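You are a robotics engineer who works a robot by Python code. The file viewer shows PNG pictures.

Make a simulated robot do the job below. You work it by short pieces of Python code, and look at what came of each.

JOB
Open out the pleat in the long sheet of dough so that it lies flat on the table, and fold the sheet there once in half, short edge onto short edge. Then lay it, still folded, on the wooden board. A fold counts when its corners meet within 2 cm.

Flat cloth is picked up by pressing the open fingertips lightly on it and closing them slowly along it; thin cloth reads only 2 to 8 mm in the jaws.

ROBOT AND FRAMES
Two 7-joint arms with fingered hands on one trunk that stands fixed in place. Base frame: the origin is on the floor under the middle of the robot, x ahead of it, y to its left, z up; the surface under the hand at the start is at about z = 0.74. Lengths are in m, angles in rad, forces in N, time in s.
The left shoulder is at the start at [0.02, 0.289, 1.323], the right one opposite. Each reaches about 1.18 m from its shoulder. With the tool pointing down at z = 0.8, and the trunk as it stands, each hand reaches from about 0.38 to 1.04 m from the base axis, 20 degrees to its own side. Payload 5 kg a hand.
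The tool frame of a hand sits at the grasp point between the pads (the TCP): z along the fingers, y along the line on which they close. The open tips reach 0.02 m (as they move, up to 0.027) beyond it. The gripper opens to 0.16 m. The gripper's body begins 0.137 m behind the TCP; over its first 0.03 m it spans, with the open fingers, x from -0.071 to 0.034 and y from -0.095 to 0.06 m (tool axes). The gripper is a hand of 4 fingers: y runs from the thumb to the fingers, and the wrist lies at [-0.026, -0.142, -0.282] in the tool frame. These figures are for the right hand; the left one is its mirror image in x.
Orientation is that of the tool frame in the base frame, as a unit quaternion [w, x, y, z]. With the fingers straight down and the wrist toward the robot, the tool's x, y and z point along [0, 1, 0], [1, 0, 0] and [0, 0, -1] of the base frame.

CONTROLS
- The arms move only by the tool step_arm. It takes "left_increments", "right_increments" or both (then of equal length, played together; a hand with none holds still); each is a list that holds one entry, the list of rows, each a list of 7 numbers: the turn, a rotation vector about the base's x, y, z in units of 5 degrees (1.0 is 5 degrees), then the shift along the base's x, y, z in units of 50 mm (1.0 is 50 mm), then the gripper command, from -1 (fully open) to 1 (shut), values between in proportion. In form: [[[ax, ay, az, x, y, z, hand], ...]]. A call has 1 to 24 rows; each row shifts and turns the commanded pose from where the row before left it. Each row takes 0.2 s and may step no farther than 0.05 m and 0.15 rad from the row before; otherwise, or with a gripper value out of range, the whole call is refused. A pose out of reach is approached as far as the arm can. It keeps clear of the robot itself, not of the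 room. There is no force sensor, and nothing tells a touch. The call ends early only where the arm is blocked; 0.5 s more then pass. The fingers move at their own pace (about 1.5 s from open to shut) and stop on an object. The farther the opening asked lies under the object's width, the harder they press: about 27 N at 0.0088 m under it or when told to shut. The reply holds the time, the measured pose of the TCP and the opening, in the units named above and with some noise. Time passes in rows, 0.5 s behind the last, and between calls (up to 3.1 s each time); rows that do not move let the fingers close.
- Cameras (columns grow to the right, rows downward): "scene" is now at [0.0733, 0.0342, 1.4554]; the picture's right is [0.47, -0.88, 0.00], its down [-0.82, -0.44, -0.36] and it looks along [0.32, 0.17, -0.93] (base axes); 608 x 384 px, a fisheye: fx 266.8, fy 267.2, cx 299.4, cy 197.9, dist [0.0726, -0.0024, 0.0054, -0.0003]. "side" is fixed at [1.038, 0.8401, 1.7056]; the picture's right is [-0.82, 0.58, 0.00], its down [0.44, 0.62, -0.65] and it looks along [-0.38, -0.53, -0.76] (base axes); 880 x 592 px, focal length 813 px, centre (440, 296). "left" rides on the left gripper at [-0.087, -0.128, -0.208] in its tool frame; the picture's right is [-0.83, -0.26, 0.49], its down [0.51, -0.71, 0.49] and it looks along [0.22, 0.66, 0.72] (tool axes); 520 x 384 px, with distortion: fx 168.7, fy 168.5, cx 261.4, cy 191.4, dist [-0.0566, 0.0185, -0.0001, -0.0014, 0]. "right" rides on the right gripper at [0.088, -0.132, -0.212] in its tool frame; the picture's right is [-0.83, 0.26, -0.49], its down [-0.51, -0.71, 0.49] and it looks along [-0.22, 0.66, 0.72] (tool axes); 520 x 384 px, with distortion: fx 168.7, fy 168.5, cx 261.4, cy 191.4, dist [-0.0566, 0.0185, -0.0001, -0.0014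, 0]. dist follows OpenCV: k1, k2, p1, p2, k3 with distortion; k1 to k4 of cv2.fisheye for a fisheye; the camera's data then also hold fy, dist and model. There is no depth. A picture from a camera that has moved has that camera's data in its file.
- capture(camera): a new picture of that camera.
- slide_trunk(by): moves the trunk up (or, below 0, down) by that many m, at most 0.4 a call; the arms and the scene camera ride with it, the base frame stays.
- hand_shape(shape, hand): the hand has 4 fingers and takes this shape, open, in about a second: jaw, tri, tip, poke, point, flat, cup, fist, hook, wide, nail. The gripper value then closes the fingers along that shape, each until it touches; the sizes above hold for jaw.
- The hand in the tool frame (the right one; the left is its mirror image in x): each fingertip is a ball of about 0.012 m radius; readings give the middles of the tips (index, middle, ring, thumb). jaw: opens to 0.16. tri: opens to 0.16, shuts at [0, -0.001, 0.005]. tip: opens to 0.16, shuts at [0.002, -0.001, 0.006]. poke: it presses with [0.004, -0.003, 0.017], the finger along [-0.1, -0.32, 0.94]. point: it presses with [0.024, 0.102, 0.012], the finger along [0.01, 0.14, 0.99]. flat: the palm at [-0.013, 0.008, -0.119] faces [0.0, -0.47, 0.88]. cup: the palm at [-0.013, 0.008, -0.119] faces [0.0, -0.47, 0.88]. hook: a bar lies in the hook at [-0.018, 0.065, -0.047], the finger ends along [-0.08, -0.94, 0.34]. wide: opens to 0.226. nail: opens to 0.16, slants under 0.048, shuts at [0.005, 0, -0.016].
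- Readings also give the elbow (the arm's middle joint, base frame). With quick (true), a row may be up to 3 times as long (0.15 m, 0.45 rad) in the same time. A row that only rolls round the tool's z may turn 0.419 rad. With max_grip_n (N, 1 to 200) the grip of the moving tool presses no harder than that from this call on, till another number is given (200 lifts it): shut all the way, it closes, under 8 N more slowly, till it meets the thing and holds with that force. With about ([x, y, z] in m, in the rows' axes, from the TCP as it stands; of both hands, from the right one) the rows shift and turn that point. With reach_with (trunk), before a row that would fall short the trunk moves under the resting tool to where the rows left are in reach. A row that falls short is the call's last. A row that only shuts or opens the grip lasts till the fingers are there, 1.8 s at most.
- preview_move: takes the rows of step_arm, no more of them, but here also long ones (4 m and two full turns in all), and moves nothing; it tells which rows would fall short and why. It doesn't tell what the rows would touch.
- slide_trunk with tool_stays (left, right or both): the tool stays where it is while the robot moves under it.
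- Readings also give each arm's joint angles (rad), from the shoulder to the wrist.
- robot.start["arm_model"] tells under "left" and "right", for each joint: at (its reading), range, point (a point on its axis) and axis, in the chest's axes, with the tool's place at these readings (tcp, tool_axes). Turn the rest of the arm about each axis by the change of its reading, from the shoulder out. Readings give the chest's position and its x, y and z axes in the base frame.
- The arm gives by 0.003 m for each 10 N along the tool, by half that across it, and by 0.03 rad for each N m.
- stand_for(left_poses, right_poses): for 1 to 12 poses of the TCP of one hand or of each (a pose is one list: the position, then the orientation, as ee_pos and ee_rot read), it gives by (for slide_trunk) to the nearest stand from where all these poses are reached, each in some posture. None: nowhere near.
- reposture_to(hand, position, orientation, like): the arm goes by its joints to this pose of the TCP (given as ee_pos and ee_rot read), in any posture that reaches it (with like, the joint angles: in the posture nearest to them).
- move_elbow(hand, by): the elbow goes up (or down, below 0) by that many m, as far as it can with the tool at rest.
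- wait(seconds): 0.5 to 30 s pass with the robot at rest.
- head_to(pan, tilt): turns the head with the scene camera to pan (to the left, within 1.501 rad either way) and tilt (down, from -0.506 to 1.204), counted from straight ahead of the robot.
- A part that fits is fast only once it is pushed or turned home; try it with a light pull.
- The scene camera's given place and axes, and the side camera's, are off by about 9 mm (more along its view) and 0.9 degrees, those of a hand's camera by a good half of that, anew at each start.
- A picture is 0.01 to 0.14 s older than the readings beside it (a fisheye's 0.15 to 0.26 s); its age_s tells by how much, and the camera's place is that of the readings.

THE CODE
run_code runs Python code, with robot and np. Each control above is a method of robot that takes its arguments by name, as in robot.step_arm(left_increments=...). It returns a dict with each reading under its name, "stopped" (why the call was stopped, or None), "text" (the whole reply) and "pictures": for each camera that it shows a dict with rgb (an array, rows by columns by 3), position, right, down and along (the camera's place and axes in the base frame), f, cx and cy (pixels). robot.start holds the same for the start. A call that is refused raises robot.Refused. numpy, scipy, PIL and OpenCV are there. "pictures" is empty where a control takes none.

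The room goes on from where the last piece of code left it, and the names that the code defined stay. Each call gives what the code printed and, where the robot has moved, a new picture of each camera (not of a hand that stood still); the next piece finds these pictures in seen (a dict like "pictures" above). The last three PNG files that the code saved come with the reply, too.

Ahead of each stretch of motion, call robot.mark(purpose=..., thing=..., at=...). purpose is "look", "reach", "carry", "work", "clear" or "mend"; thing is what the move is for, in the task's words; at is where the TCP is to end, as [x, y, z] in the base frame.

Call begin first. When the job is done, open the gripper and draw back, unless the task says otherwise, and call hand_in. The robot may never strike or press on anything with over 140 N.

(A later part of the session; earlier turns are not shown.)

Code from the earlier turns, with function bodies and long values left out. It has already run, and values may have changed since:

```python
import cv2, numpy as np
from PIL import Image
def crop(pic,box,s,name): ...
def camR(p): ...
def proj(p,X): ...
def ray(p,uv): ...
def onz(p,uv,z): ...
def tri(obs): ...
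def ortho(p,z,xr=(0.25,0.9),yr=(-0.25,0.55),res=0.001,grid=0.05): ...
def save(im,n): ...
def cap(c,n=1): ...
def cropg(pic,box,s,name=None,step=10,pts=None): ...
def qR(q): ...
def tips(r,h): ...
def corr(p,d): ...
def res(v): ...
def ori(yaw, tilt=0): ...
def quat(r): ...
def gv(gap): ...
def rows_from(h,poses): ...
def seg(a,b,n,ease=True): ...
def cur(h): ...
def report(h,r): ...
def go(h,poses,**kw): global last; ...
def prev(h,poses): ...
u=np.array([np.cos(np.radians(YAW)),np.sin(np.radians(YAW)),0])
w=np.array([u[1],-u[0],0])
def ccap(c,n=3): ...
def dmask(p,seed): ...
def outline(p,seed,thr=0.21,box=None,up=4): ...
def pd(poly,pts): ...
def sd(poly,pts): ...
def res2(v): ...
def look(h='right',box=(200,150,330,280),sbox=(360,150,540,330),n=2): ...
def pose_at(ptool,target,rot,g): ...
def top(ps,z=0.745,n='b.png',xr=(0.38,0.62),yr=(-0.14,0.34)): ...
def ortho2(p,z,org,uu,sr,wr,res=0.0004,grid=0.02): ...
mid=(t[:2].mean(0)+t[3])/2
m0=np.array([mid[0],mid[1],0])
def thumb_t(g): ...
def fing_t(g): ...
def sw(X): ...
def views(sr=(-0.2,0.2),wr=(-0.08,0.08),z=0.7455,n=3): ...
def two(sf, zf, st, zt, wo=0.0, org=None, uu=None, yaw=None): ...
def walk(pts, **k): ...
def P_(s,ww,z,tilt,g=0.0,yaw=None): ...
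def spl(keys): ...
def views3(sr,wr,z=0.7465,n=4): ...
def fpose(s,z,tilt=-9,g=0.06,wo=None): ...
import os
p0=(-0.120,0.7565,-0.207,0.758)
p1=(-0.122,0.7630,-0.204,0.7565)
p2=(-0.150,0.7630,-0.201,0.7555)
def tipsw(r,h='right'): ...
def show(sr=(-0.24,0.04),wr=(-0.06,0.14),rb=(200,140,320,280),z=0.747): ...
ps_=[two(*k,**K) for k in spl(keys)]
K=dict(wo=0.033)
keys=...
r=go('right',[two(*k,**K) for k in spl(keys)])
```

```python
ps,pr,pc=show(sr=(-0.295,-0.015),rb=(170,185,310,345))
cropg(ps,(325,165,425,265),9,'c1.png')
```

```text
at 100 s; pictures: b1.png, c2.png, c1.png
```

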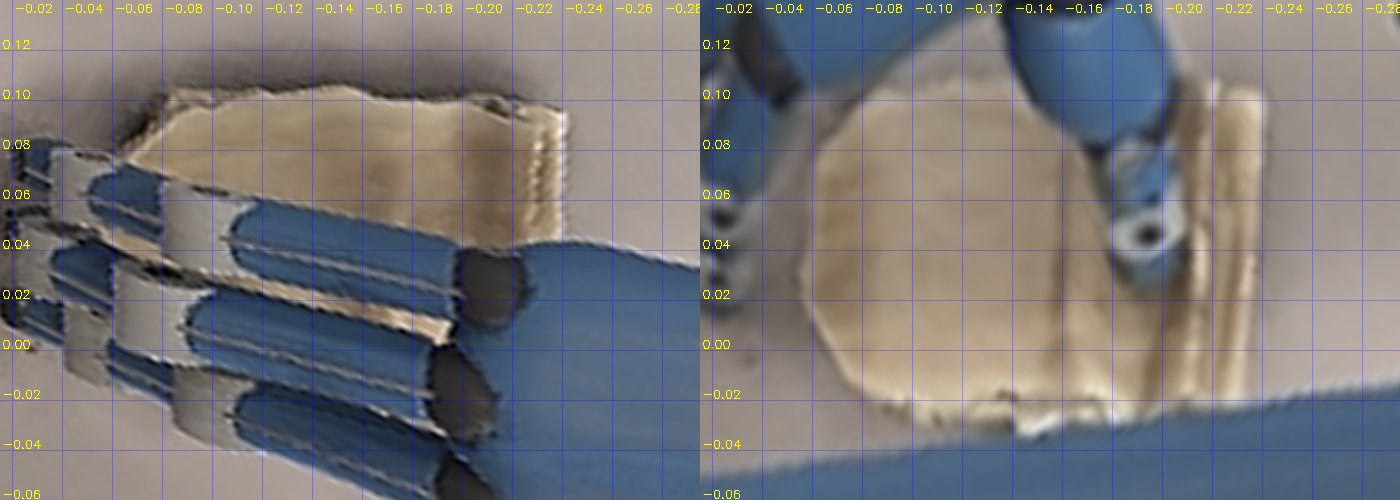

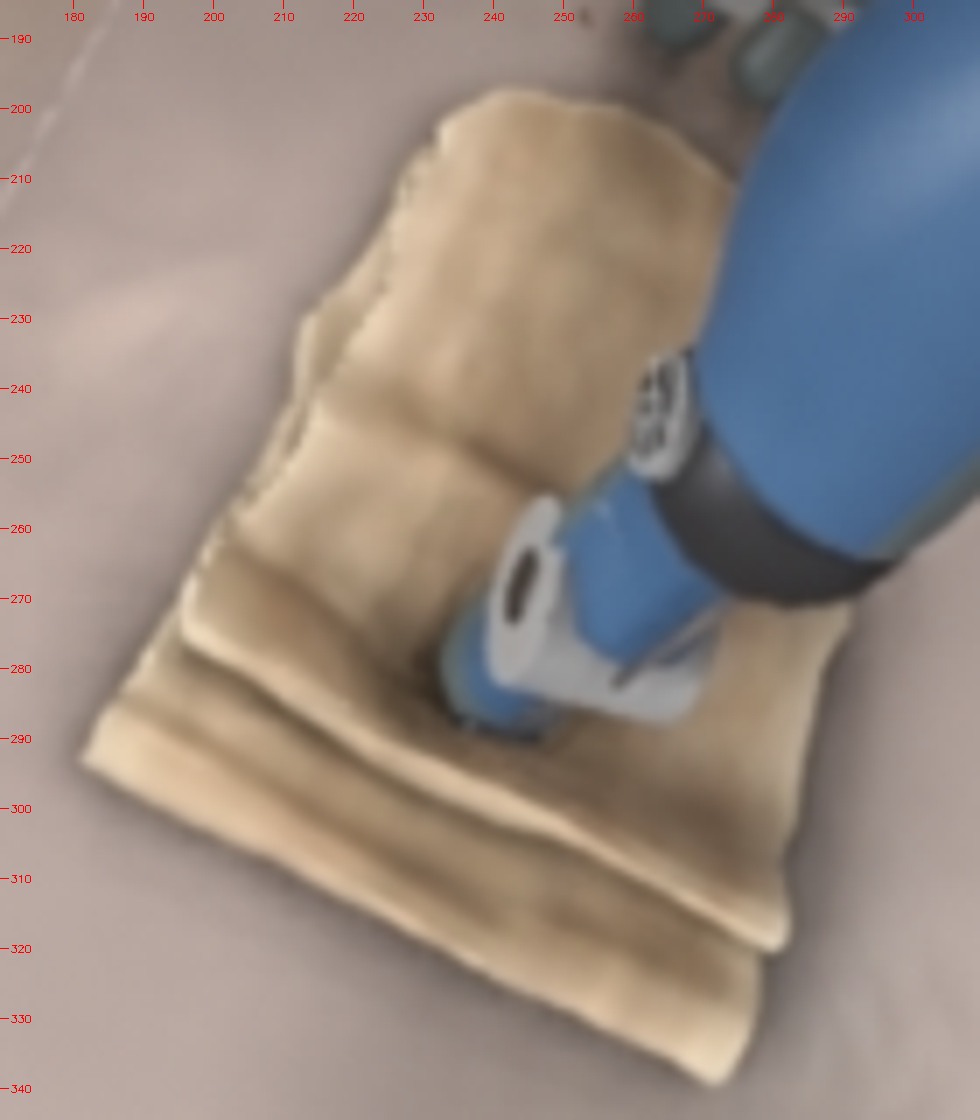

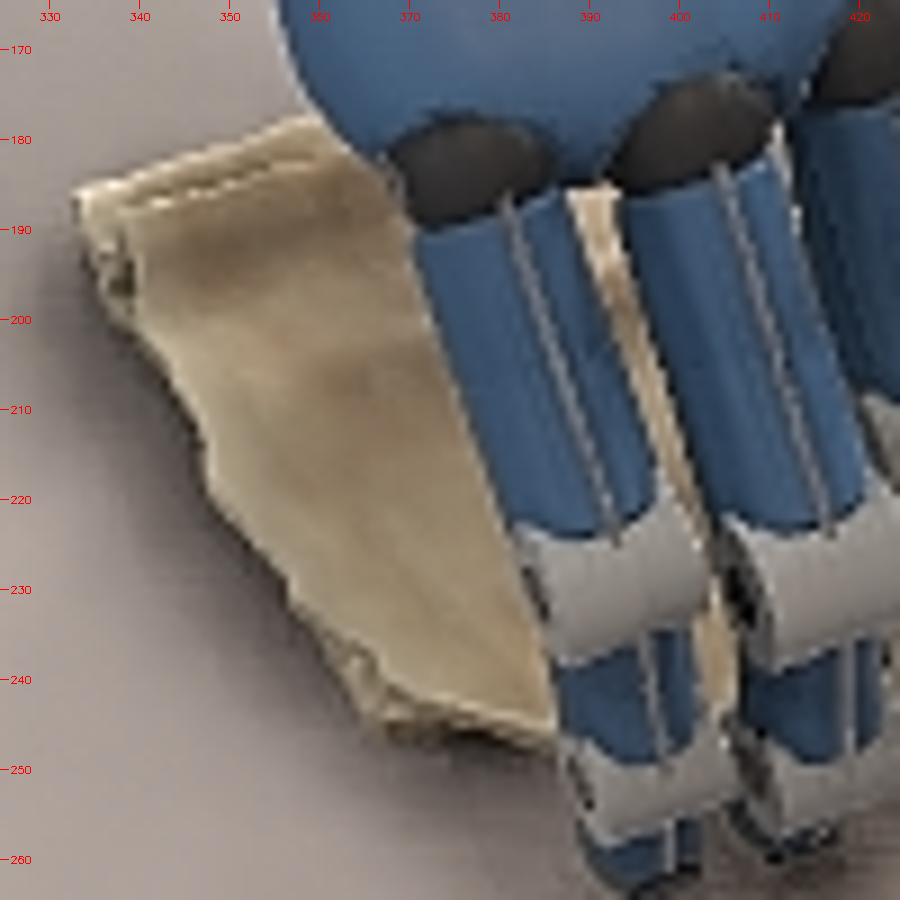

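```python
print(sorted(os.listdir('.')))
L=[k for k,v in globals().items() if isinstance(v,dict) and 'rgb' in v]
print([(k,globals()[k]['rgb'].shape) for k in L])
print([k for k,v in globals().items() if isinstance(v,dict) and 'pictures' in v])
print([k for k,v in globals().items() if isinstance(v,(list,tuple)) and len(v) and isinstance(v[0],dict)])
```

```text
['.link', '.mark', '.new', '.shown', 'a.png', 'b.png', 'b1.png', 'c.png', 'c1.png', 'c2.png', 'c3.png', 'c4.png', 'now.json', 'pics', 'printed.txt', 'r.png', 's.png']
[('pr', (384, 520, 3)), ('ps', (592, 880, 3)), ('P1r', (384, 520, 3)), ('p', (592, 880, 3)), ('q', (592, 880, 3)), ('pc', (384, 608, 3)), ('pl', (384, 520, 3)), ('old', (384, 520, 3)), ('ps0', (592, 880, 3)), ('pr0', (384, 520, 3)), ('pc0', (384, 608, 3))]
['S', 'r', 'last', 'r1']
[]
at 100 s; pictures: none, as the robot has not moved
```

```python
fs=sorted(f for f in os.listdir('pics') if f.endswith('_side.png'))
main=[f for f in fs if os.path.exists('pics/'+f.replace('side','left'))]
print(main)
tl=[]
for f in main[:40]:
    im=np.array(Image.open('pics/'+f).convert('RGB').crop((300,130,620,400)).resize((240,202)))
    cv2.putText(im,f[:3],(2,14),0,0.5,(255,0,0),1); tl.append(im)
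while len(tl)%8: tl.append(tl[0]*0)
save(np.vstack([np.hstack(tl[i:i+8]) for i in range(0,len(tl),8)]),'a.png')
```

```text
['000_side.png', '001_side.png', '020_side.png', '022_side.png', '038_side.png', '044_side.png', '050_side.png', '068_side.png', '074_side.png', '080_side.png', '109_side.png', '134_side.png', '150_side.png', '173_side.png', '181_side.png', '189_side.png', '197_side.png', '205_side.png', '213_side.png', '255_side.png', '263_side.png', '271_side.png', '279_side.png', '283_side.png', '285_side.png', '289_side.png', '295_side.png', '337_side.png', '351_side.png', '365_side.png', '379_side.png', '393_side.png', '407_side.png', '466_side.png', '483_side.png', '500_side.png']
at 100 s; pictures: a.png
```

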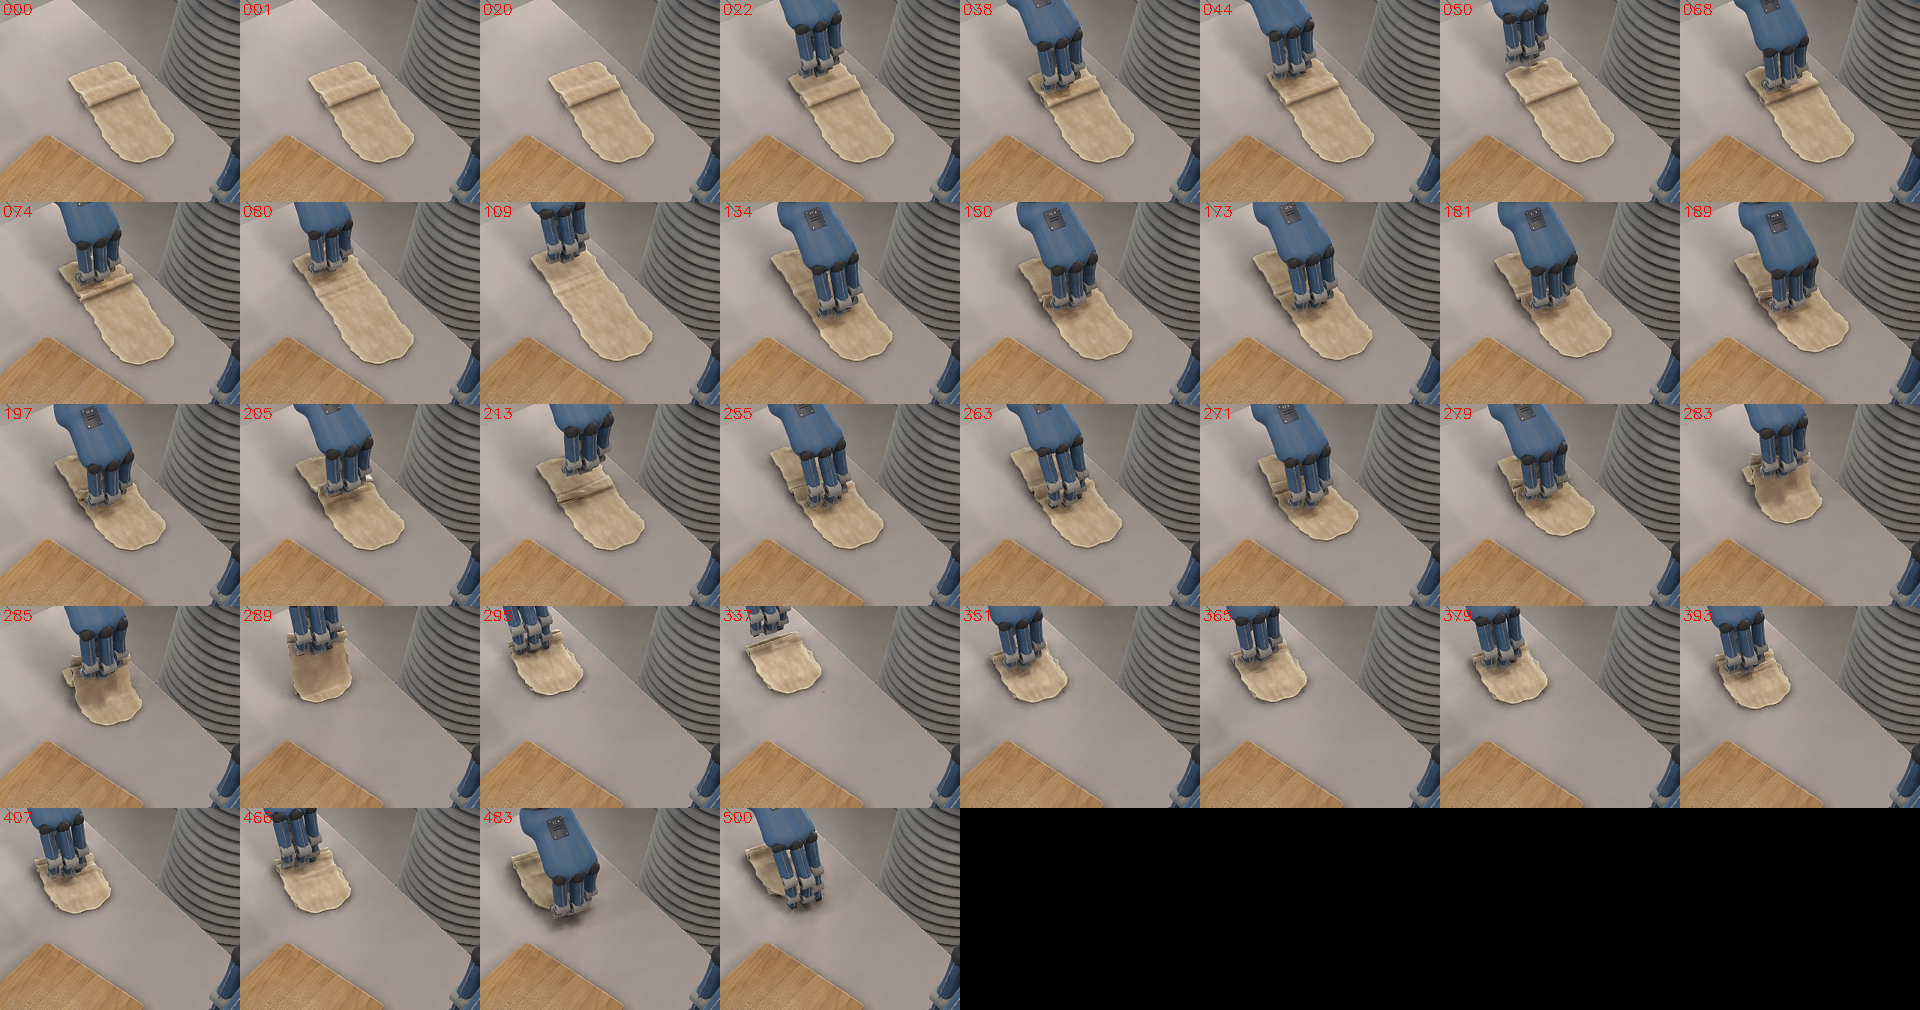

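```python
def oldside(i):
    q=dict(ps); q['rgb']=np.array(Image.open('pics/%03d_side.png'%i).convert('RGB')); return q
kw=dict(sr=(-0.24,0.20),wr=(-0.06,0.13),res=0.0004,grid=0.02)
save(np.vstack([ortho2(oldside(i),0.745,mid,u,**kw) for i in (0,109)]),'a.png')
```

```text
at 100 s; pictures: a.png
```

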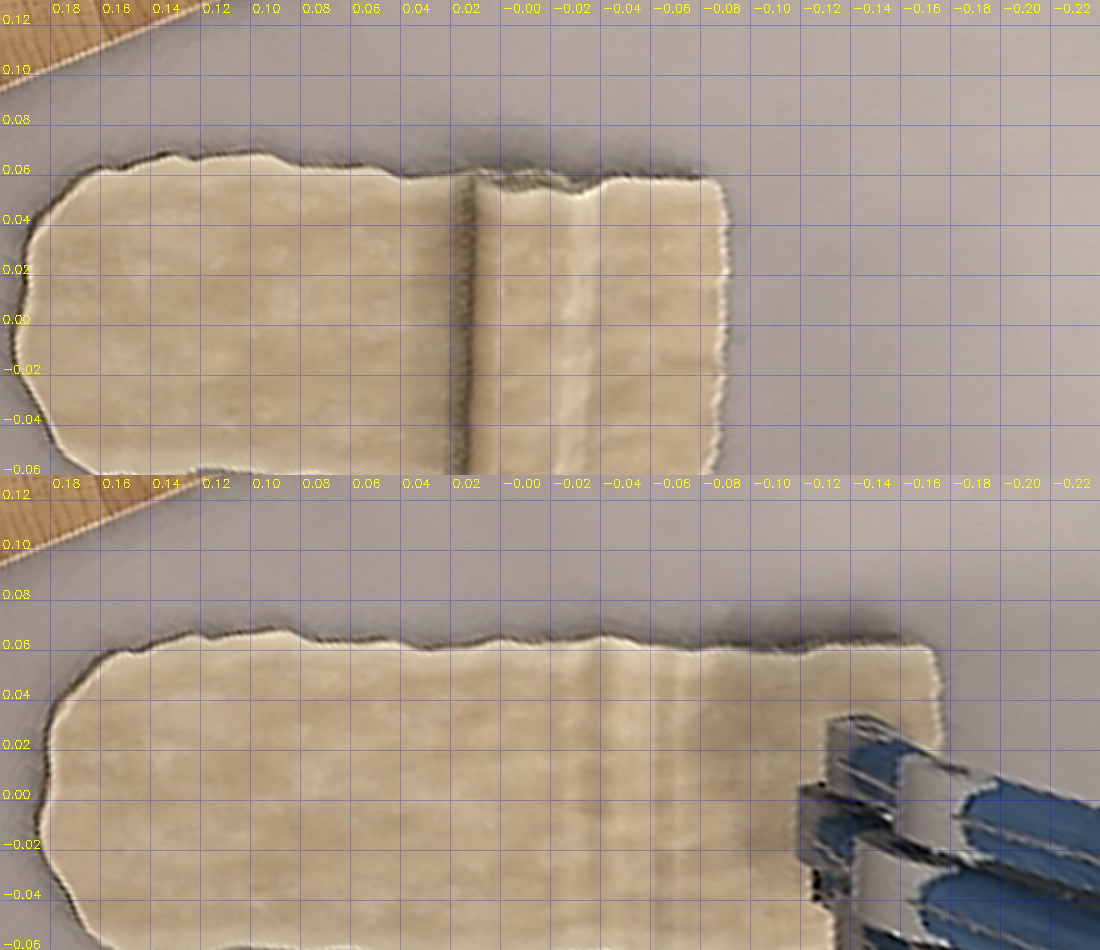

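```python
robot.mark(purpose='mend',thing='top short edge of the folded dough sheet',at=[0.526,-0.043,0.775])
K=dict(wo=0.031)
def fixspan(sf,zf,zt,d=0.17): return (sf,zf,sf-np.sqrt(d*d-(zf-zt)**2),zt)
keys=[(0,-0.024,0.7525,0.7565),(2,-0.025,0.7535,0.782),(4,-0.040,0.7530,0.789),(6,-0.049,0.7525,0.789),(10,-0.059,0.7525,0.789)]
r=go('right',[two(*fixspan(*k),**K) for k in spl(keys)])
print(tipsw(r))
ps,pr,pc=show(sr=(-0.295,-0.015),rb=(170,170,310,330))
cropg(ps,(325,165,425,265),9,'c1.png')
```

```text
t 102.5 stop None pos [ 0.5224 -0.0424  0.7765] err [-0.0015 -0.0025  0.0004] rot err [ 0.0056  0.0021 -0.0036] gap 0.1442
 tips tool [[0.0099, 0.0844, 0.0069], [-0.0188, 0.0834, 0.0053], [-0.0476, 0.086, 0.0001], [0.0001, -0.0865, 0.005]]
 tips base [[0.5231, 0.0395, 0.7528], [0.5515, 0.0351, 0.7545], [0.5805, 0.0349, 0.7589], [0.5111, -0.1274, 0.789]]
[[-0.0614  0.0182  0.7528]
 [-0.0622  0.0469  0.7545]
 [-0.0587  0.0757  0.7589]
 [-0.2285  0.0275  0.789 ]]
at 103 s; pictures: scene, right, side, b1.png, c2.png, c1.png
```

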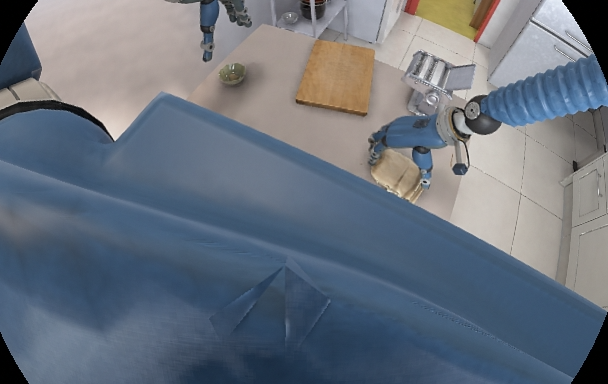

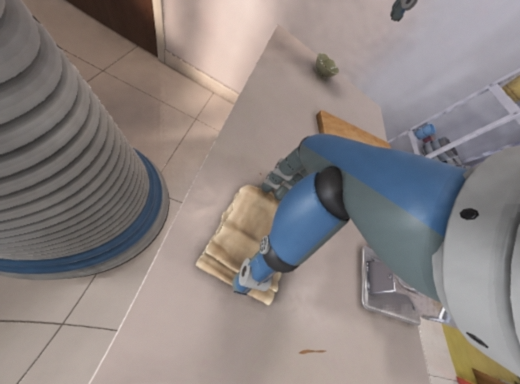

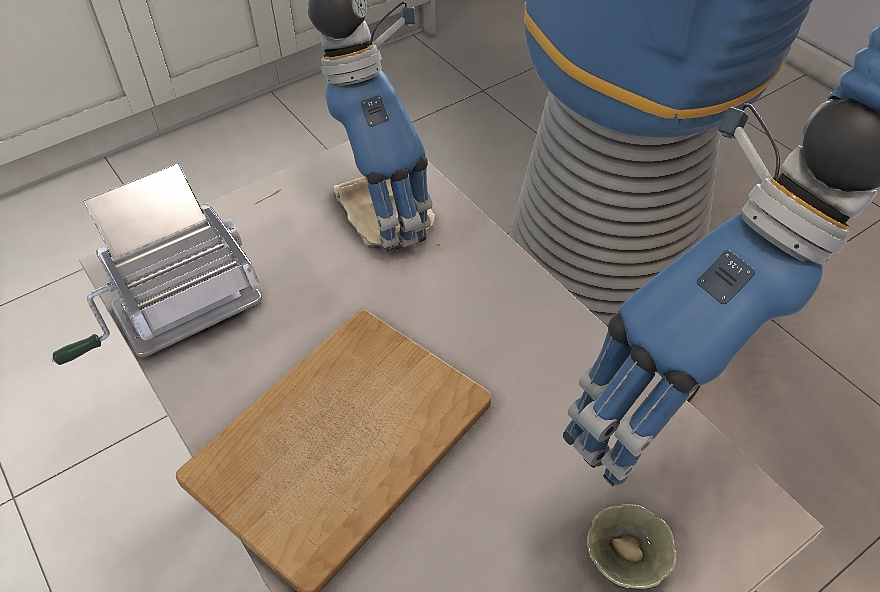

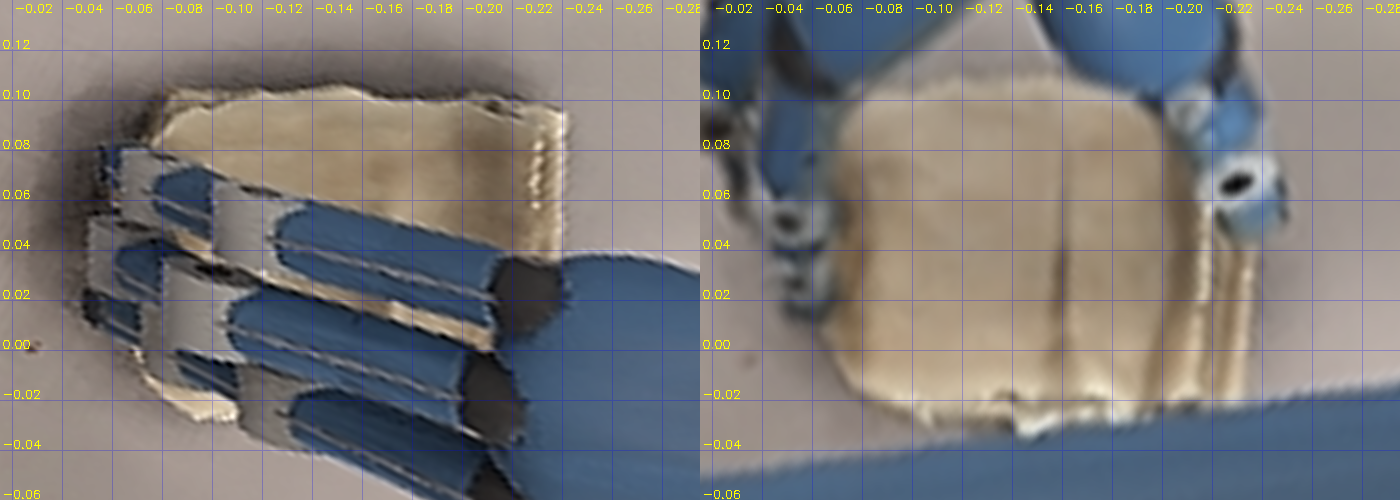

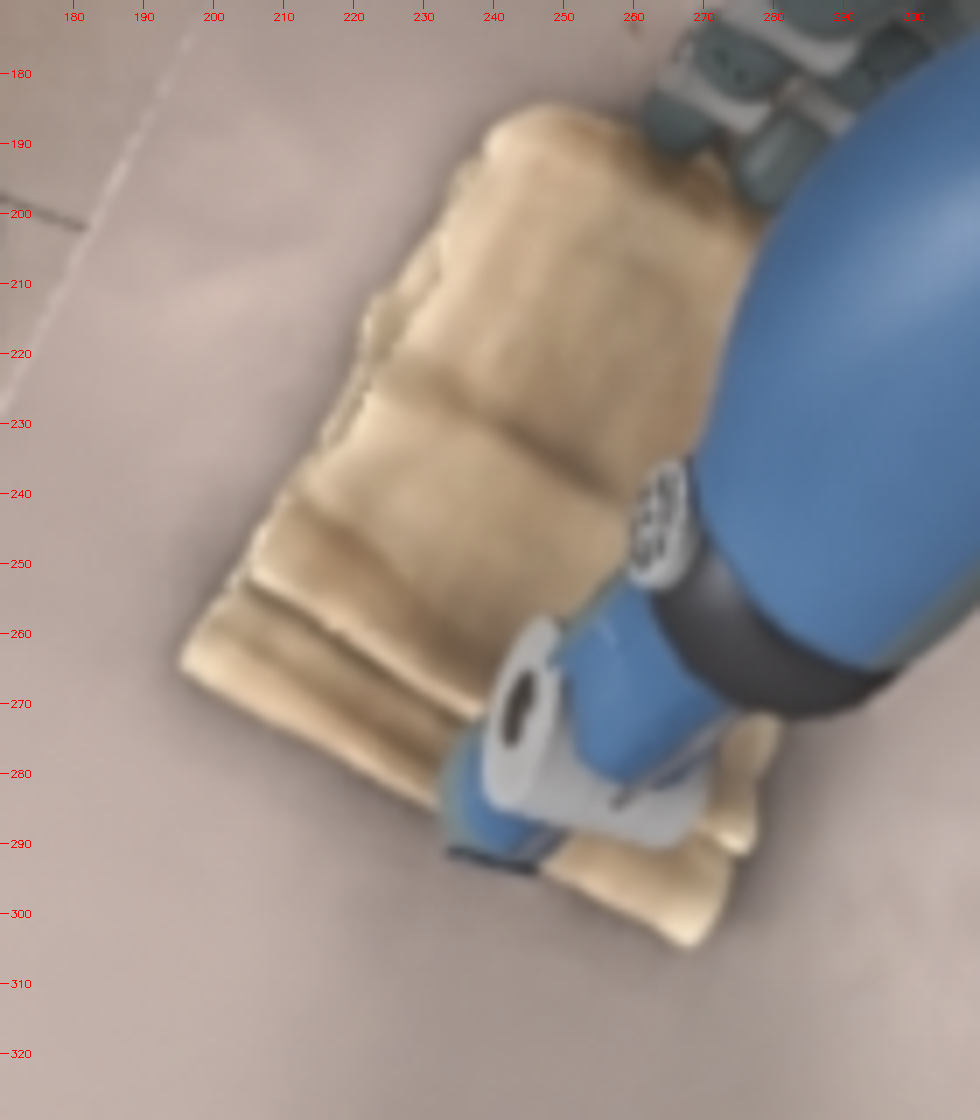

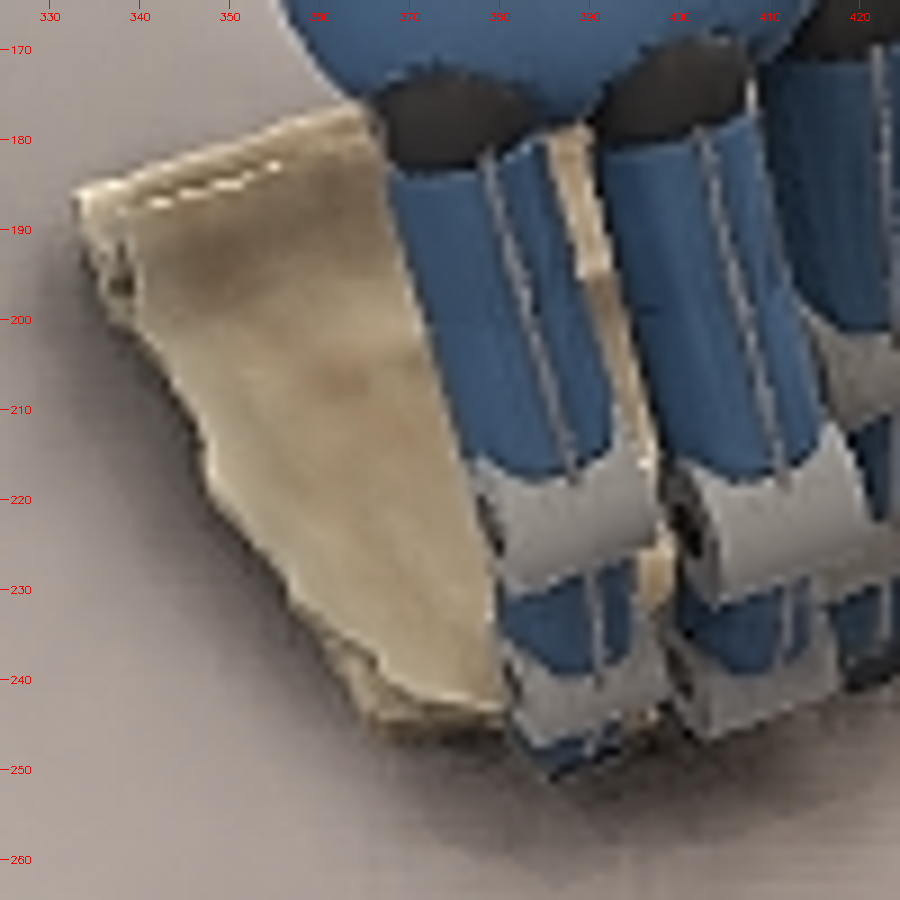

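```python
robot.mark(purpose='mend',thing='top short edge of the folded dough sheet',at=[0.520,-0.062,0.763])
K=dict(wo=0.031)
keys=[(0,-0.059,0.7525,-0.225,0.789),(2,-0.060,0.7530,-0.2435,0.776),(4,-0.061,0.7530,-0.2460,0.7555),(7,-0.067,0.7590,-0.2465,0.7545),(11,-0.080,0.7615,-0.2465,0.7545)]
P=[two(*k,**K) for k in spl(keys)]
print([round(p[2],4) for p in P])
r=go('right',[(p[0],p[1],min(p[2],0.16)) for p in P])
print(tipsw(r))
ps,pr,pc=show(sr=(-0.295,-0.015),rb=(170,170,310,330))
cropg(ps,(325,165,445,265),8,'c1.png')
```

```text
[np.float64(0.1544), np.float64(0.1592), np.float64(0.1594), np.float64(0.1593), np.float64(0.1582), np.float64(0.1562), np.float64(0.1539), np.float64(0.1512), np.float64(0.1482), np.float64(0.1447), np.float64(0.1409)]
t 105.1 stop None pos [ 0.5205 -0.0652  0.7666] err [-0.0005 -0.0029  0.003 ] rot err [ 0.0017  0.0011 -0.0006] gap 0.1406
 tips tool [[0.01, 0.0821, 0.0076], [-0.0195, 0.0823, 0.0056], [-0.0481, 0.0847, -0.0001], [0.0016, -0.0836, 0.0052]]
 tips base [[0.5211, 0.0178, 0.7633], [0.5504, 0.0141, 0.7653], [0.579, 0.0125, 0.771], [0.5083, -0.1475, 0.7571]]
[[-0.0832  0.0189  0.7633]
 [-0.0831  0.0484  0.7653]
 [-0.081   0.077   0.771 ]
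 [-0.2488  0.0272  0.7571]]
at 105 s; pictures: scene, right, side, b1.png, c2.png, c1.png
```

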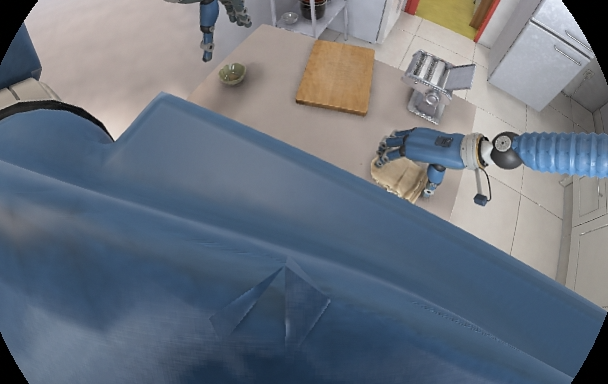

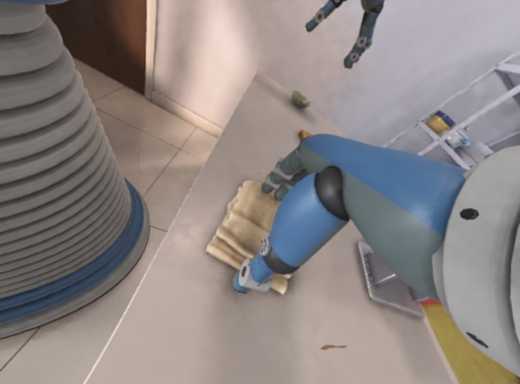

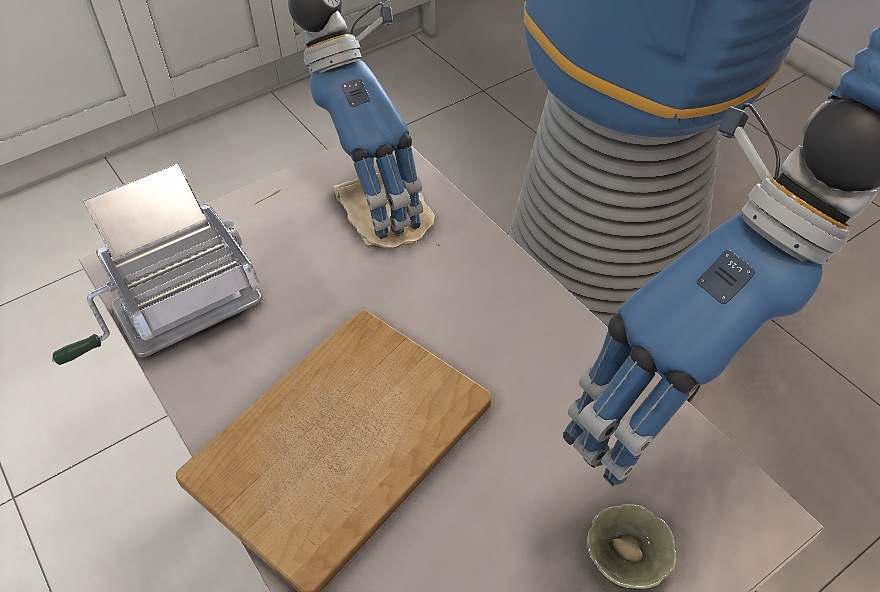

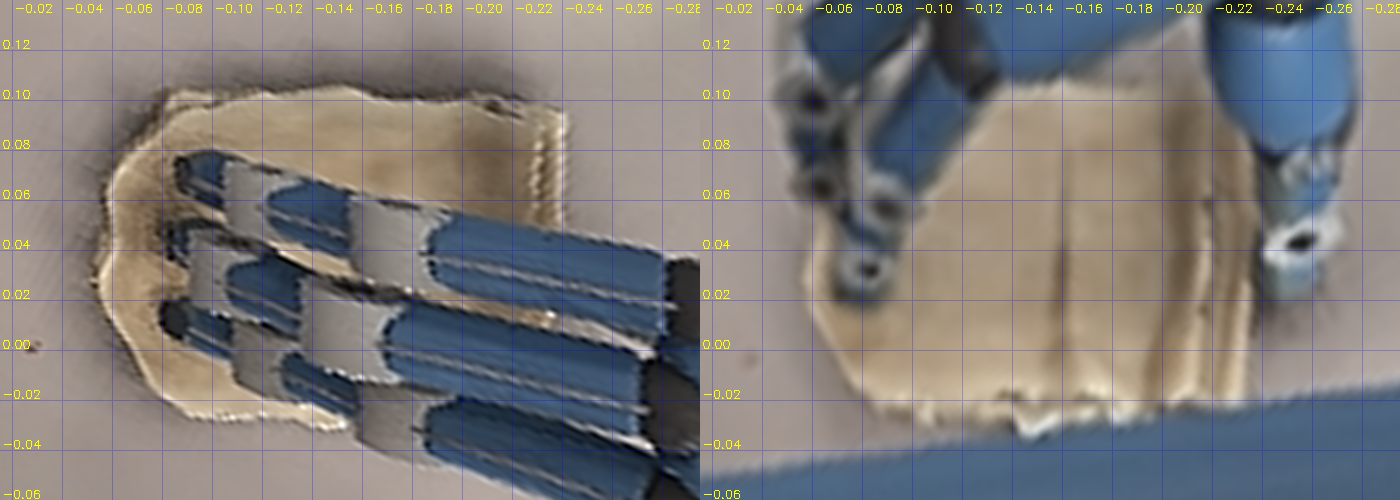

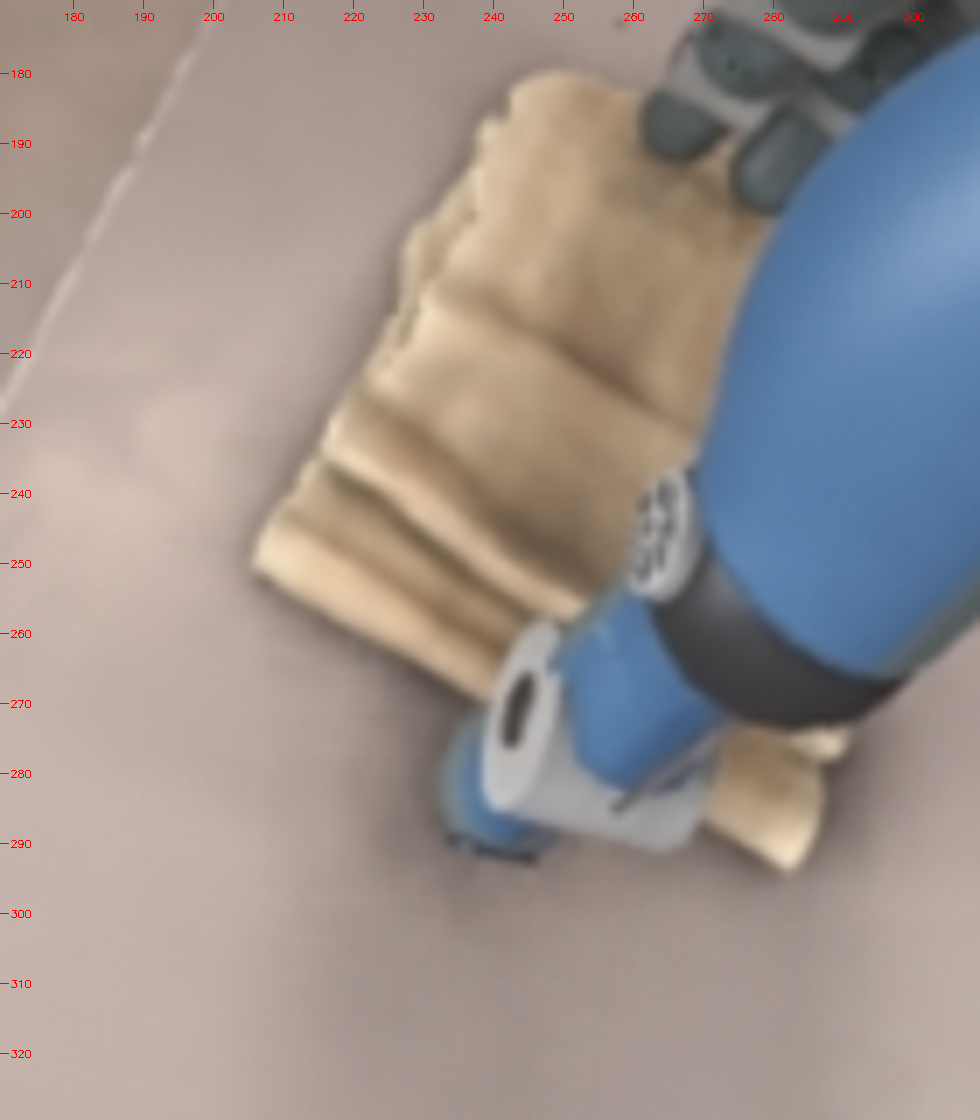

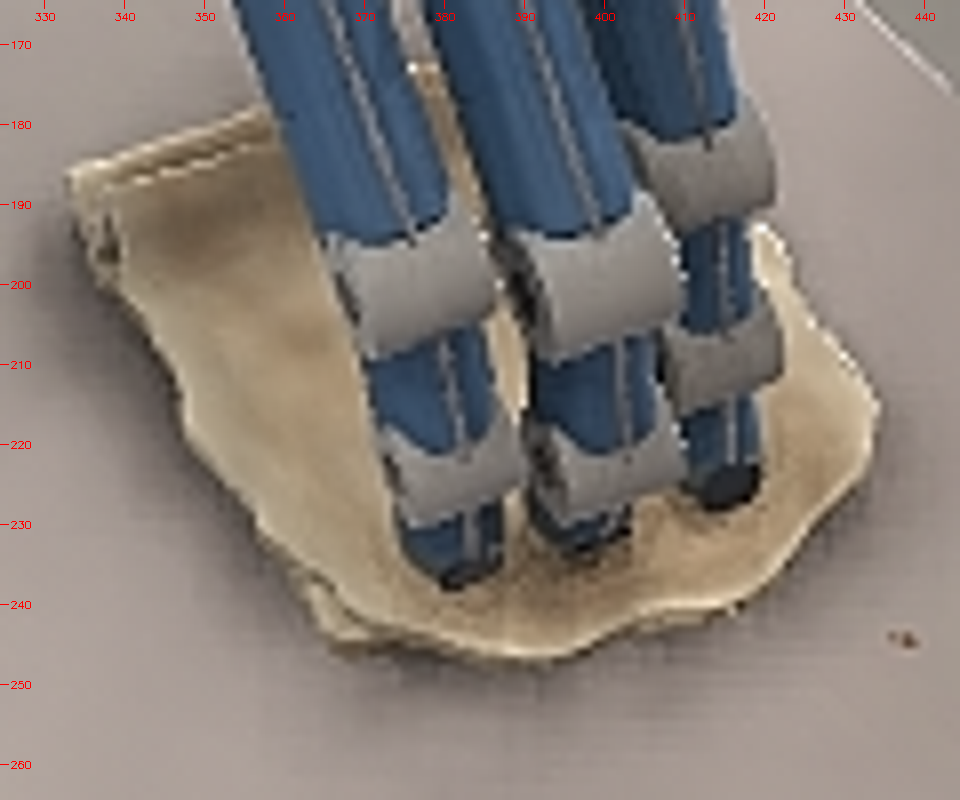

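```python
robot.mark(purpose='mend',thing='top layer of the folded dough sheet',at=[0.519,-0.072,0.763])
K=dict(wo=0.031)
r=go('right',walk([(0,(-0.080,0.7615,-0.2465,0.7545)),(1,(-0.0835,0.7595,-0.2465,0.7545)),(3,(-0.096,0.7585,-0.2465,0.7545))],**K))
print(tipsw(r))
ps,pr,pc=show(sr=(-0.295,-0.015),rb=(170,170,310,330))
cropg(ps,(325,165,445,265),8,'c1.png')
```

```text
t 106.4 stop None pos [ 0.5177 -0.0735  0.7663] err [-0.0023 -0.0033  0.0042] rot err [ 0.0043  0.002  -0.0006] gap 0.1185
 tips tool [[0.01, 0.0682, 0.0072], [-0.0193, 0.0742, 0.0059], [-0.0479, 0.073, -0.0003], [0.0002, -0.0624, 0.0064]]
 tips base [[0.5165, -0.0043, 0.7619], [0.5463, -0.0022, 0.7633], [0.5745, -0.0073, 0.7694], [0.5096, -0.1351, 0.7574]]
[[-0.1057  0.0172  0.7619]
 [-0.0998  0.0465  0.7633]
 [-0.1013  0.0751  0.7694]
 [-0.2363  0.0269  0.7574]]
at 107 s; pictures: scene, right, side, b1.png, c2.png, c1.png
```

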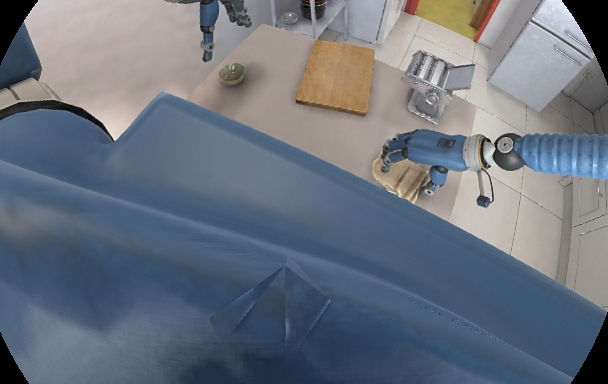

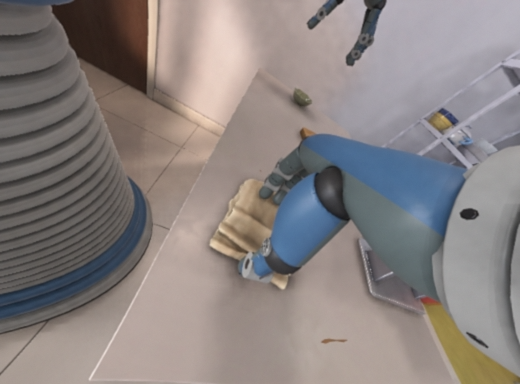

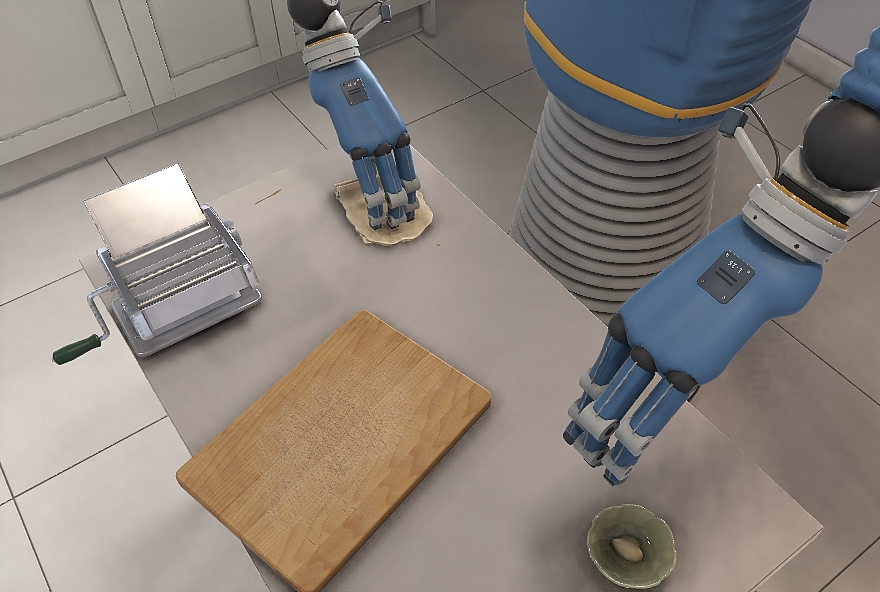

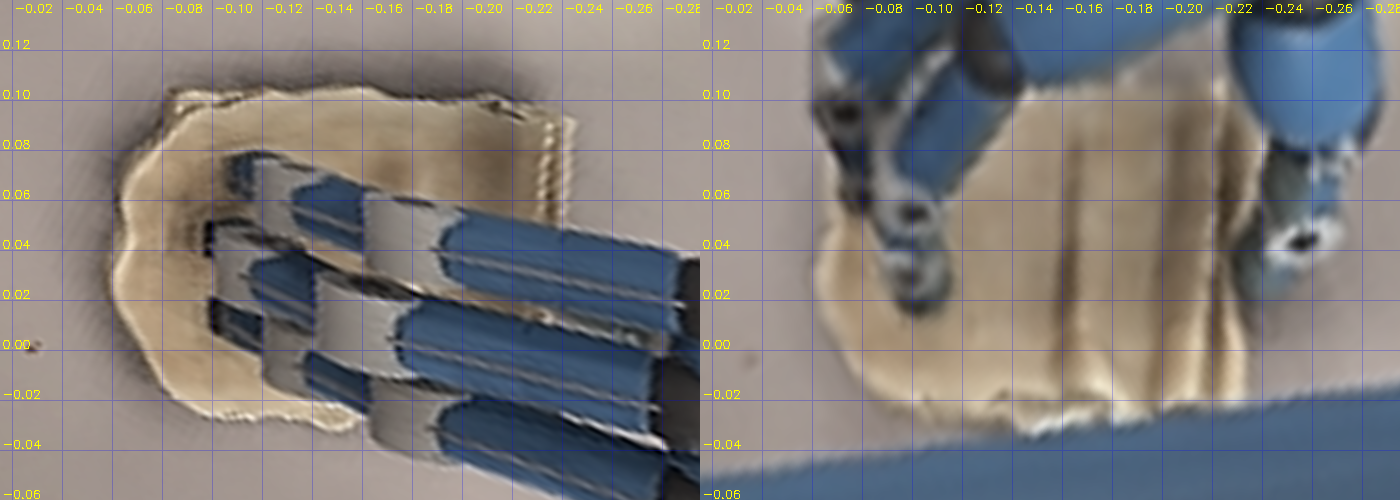

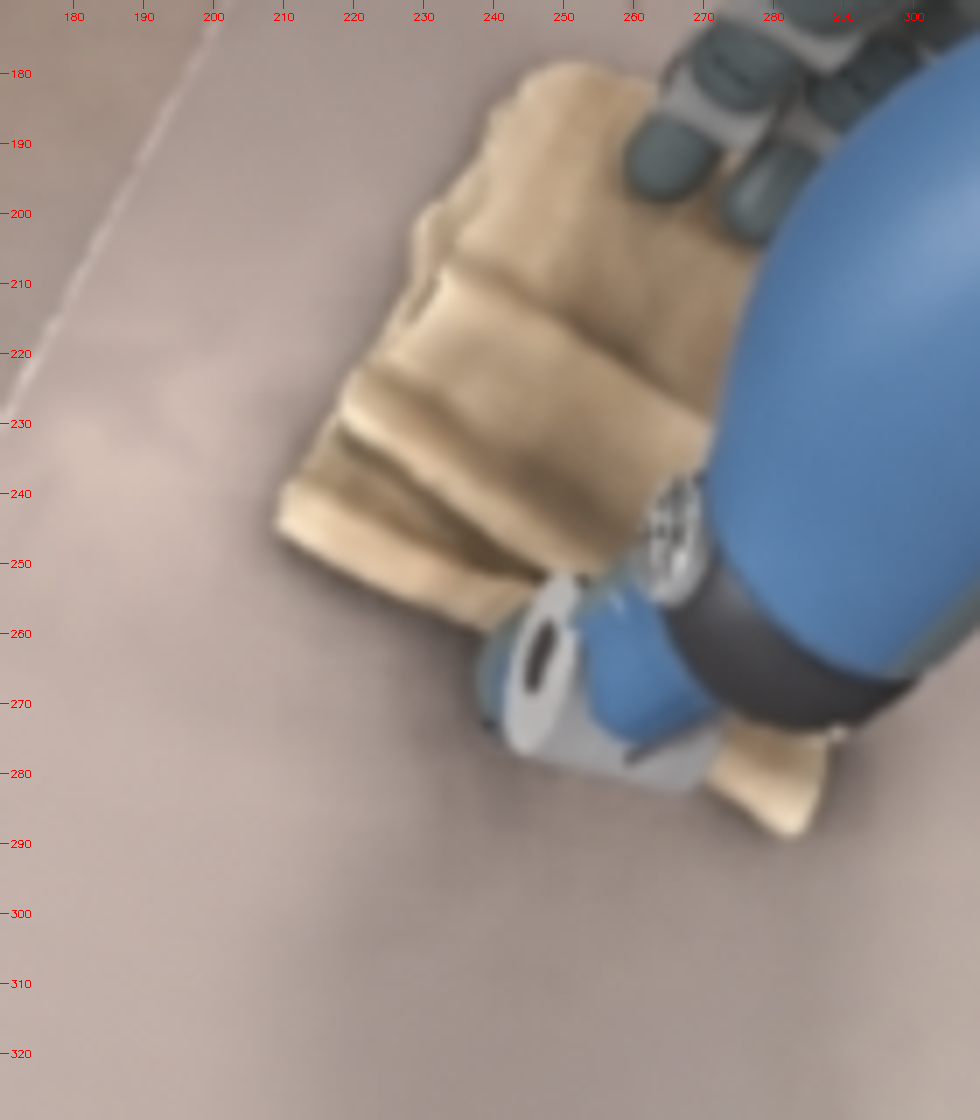

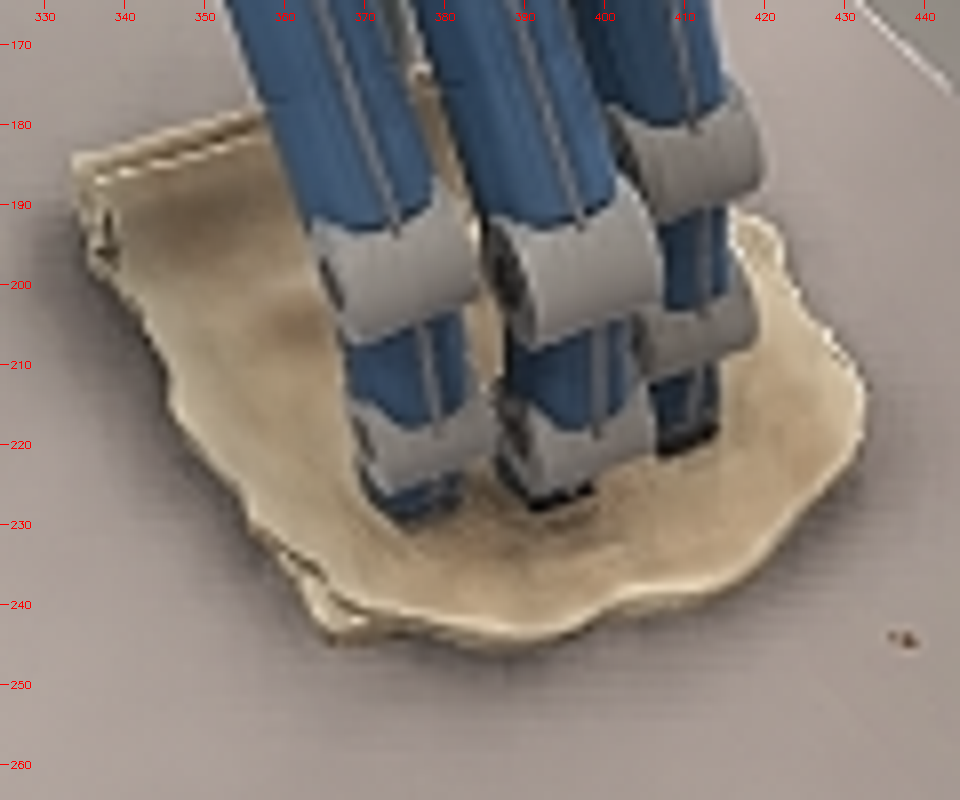

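```python
robot.mark(purpose='mend',thing='top layer of the folded dough sheet',at=[0.517,-0.082,0.763])
r=go('right',walk([(0,(-0.096,0.7585,-0.2465,0.7545)),(3,(-0.109,0.7585,-0.2495,0.7545))],**K))
print(tipsw(r))
ps,pr,pc=show(sr=(-0.295,-0.015),rb=(170,170,310,330))
cropg(ps,(325,165,445,265),8,'c1.png')
```

```text
t 108.1 stop None pos [ 0.5166 -0.0804  0.7647] err [-0.0024 -0.0023  0.0026] rot err [0.0019 0.0043 0.0014] gap 0.1154
 tips tool [[0.0117, 0.0687, 0.0058], [-0.0204, 0.072, 0.0065], [-0.048, 0.0694, -0.0003], [-0.0004, -0.0689, 0.0054]]
 tips base [[0.5136, -0.0106, 0.7617], [0.5459, -0.0113, 0.761], [0.5729, -0.0176, 0.7675], [0.5083, -0.1485, 0.7566]]
[[-0.1123  0.0151  0.7617]
 [-0.1089  0.0472  0.761 ]
 [-0.1118  0.0749  0.7675]
 [-0.2498  0.0274  0.7566]]
at 108 s; pictures: scene, right, side, b1.png, c2.png, c1.png
```

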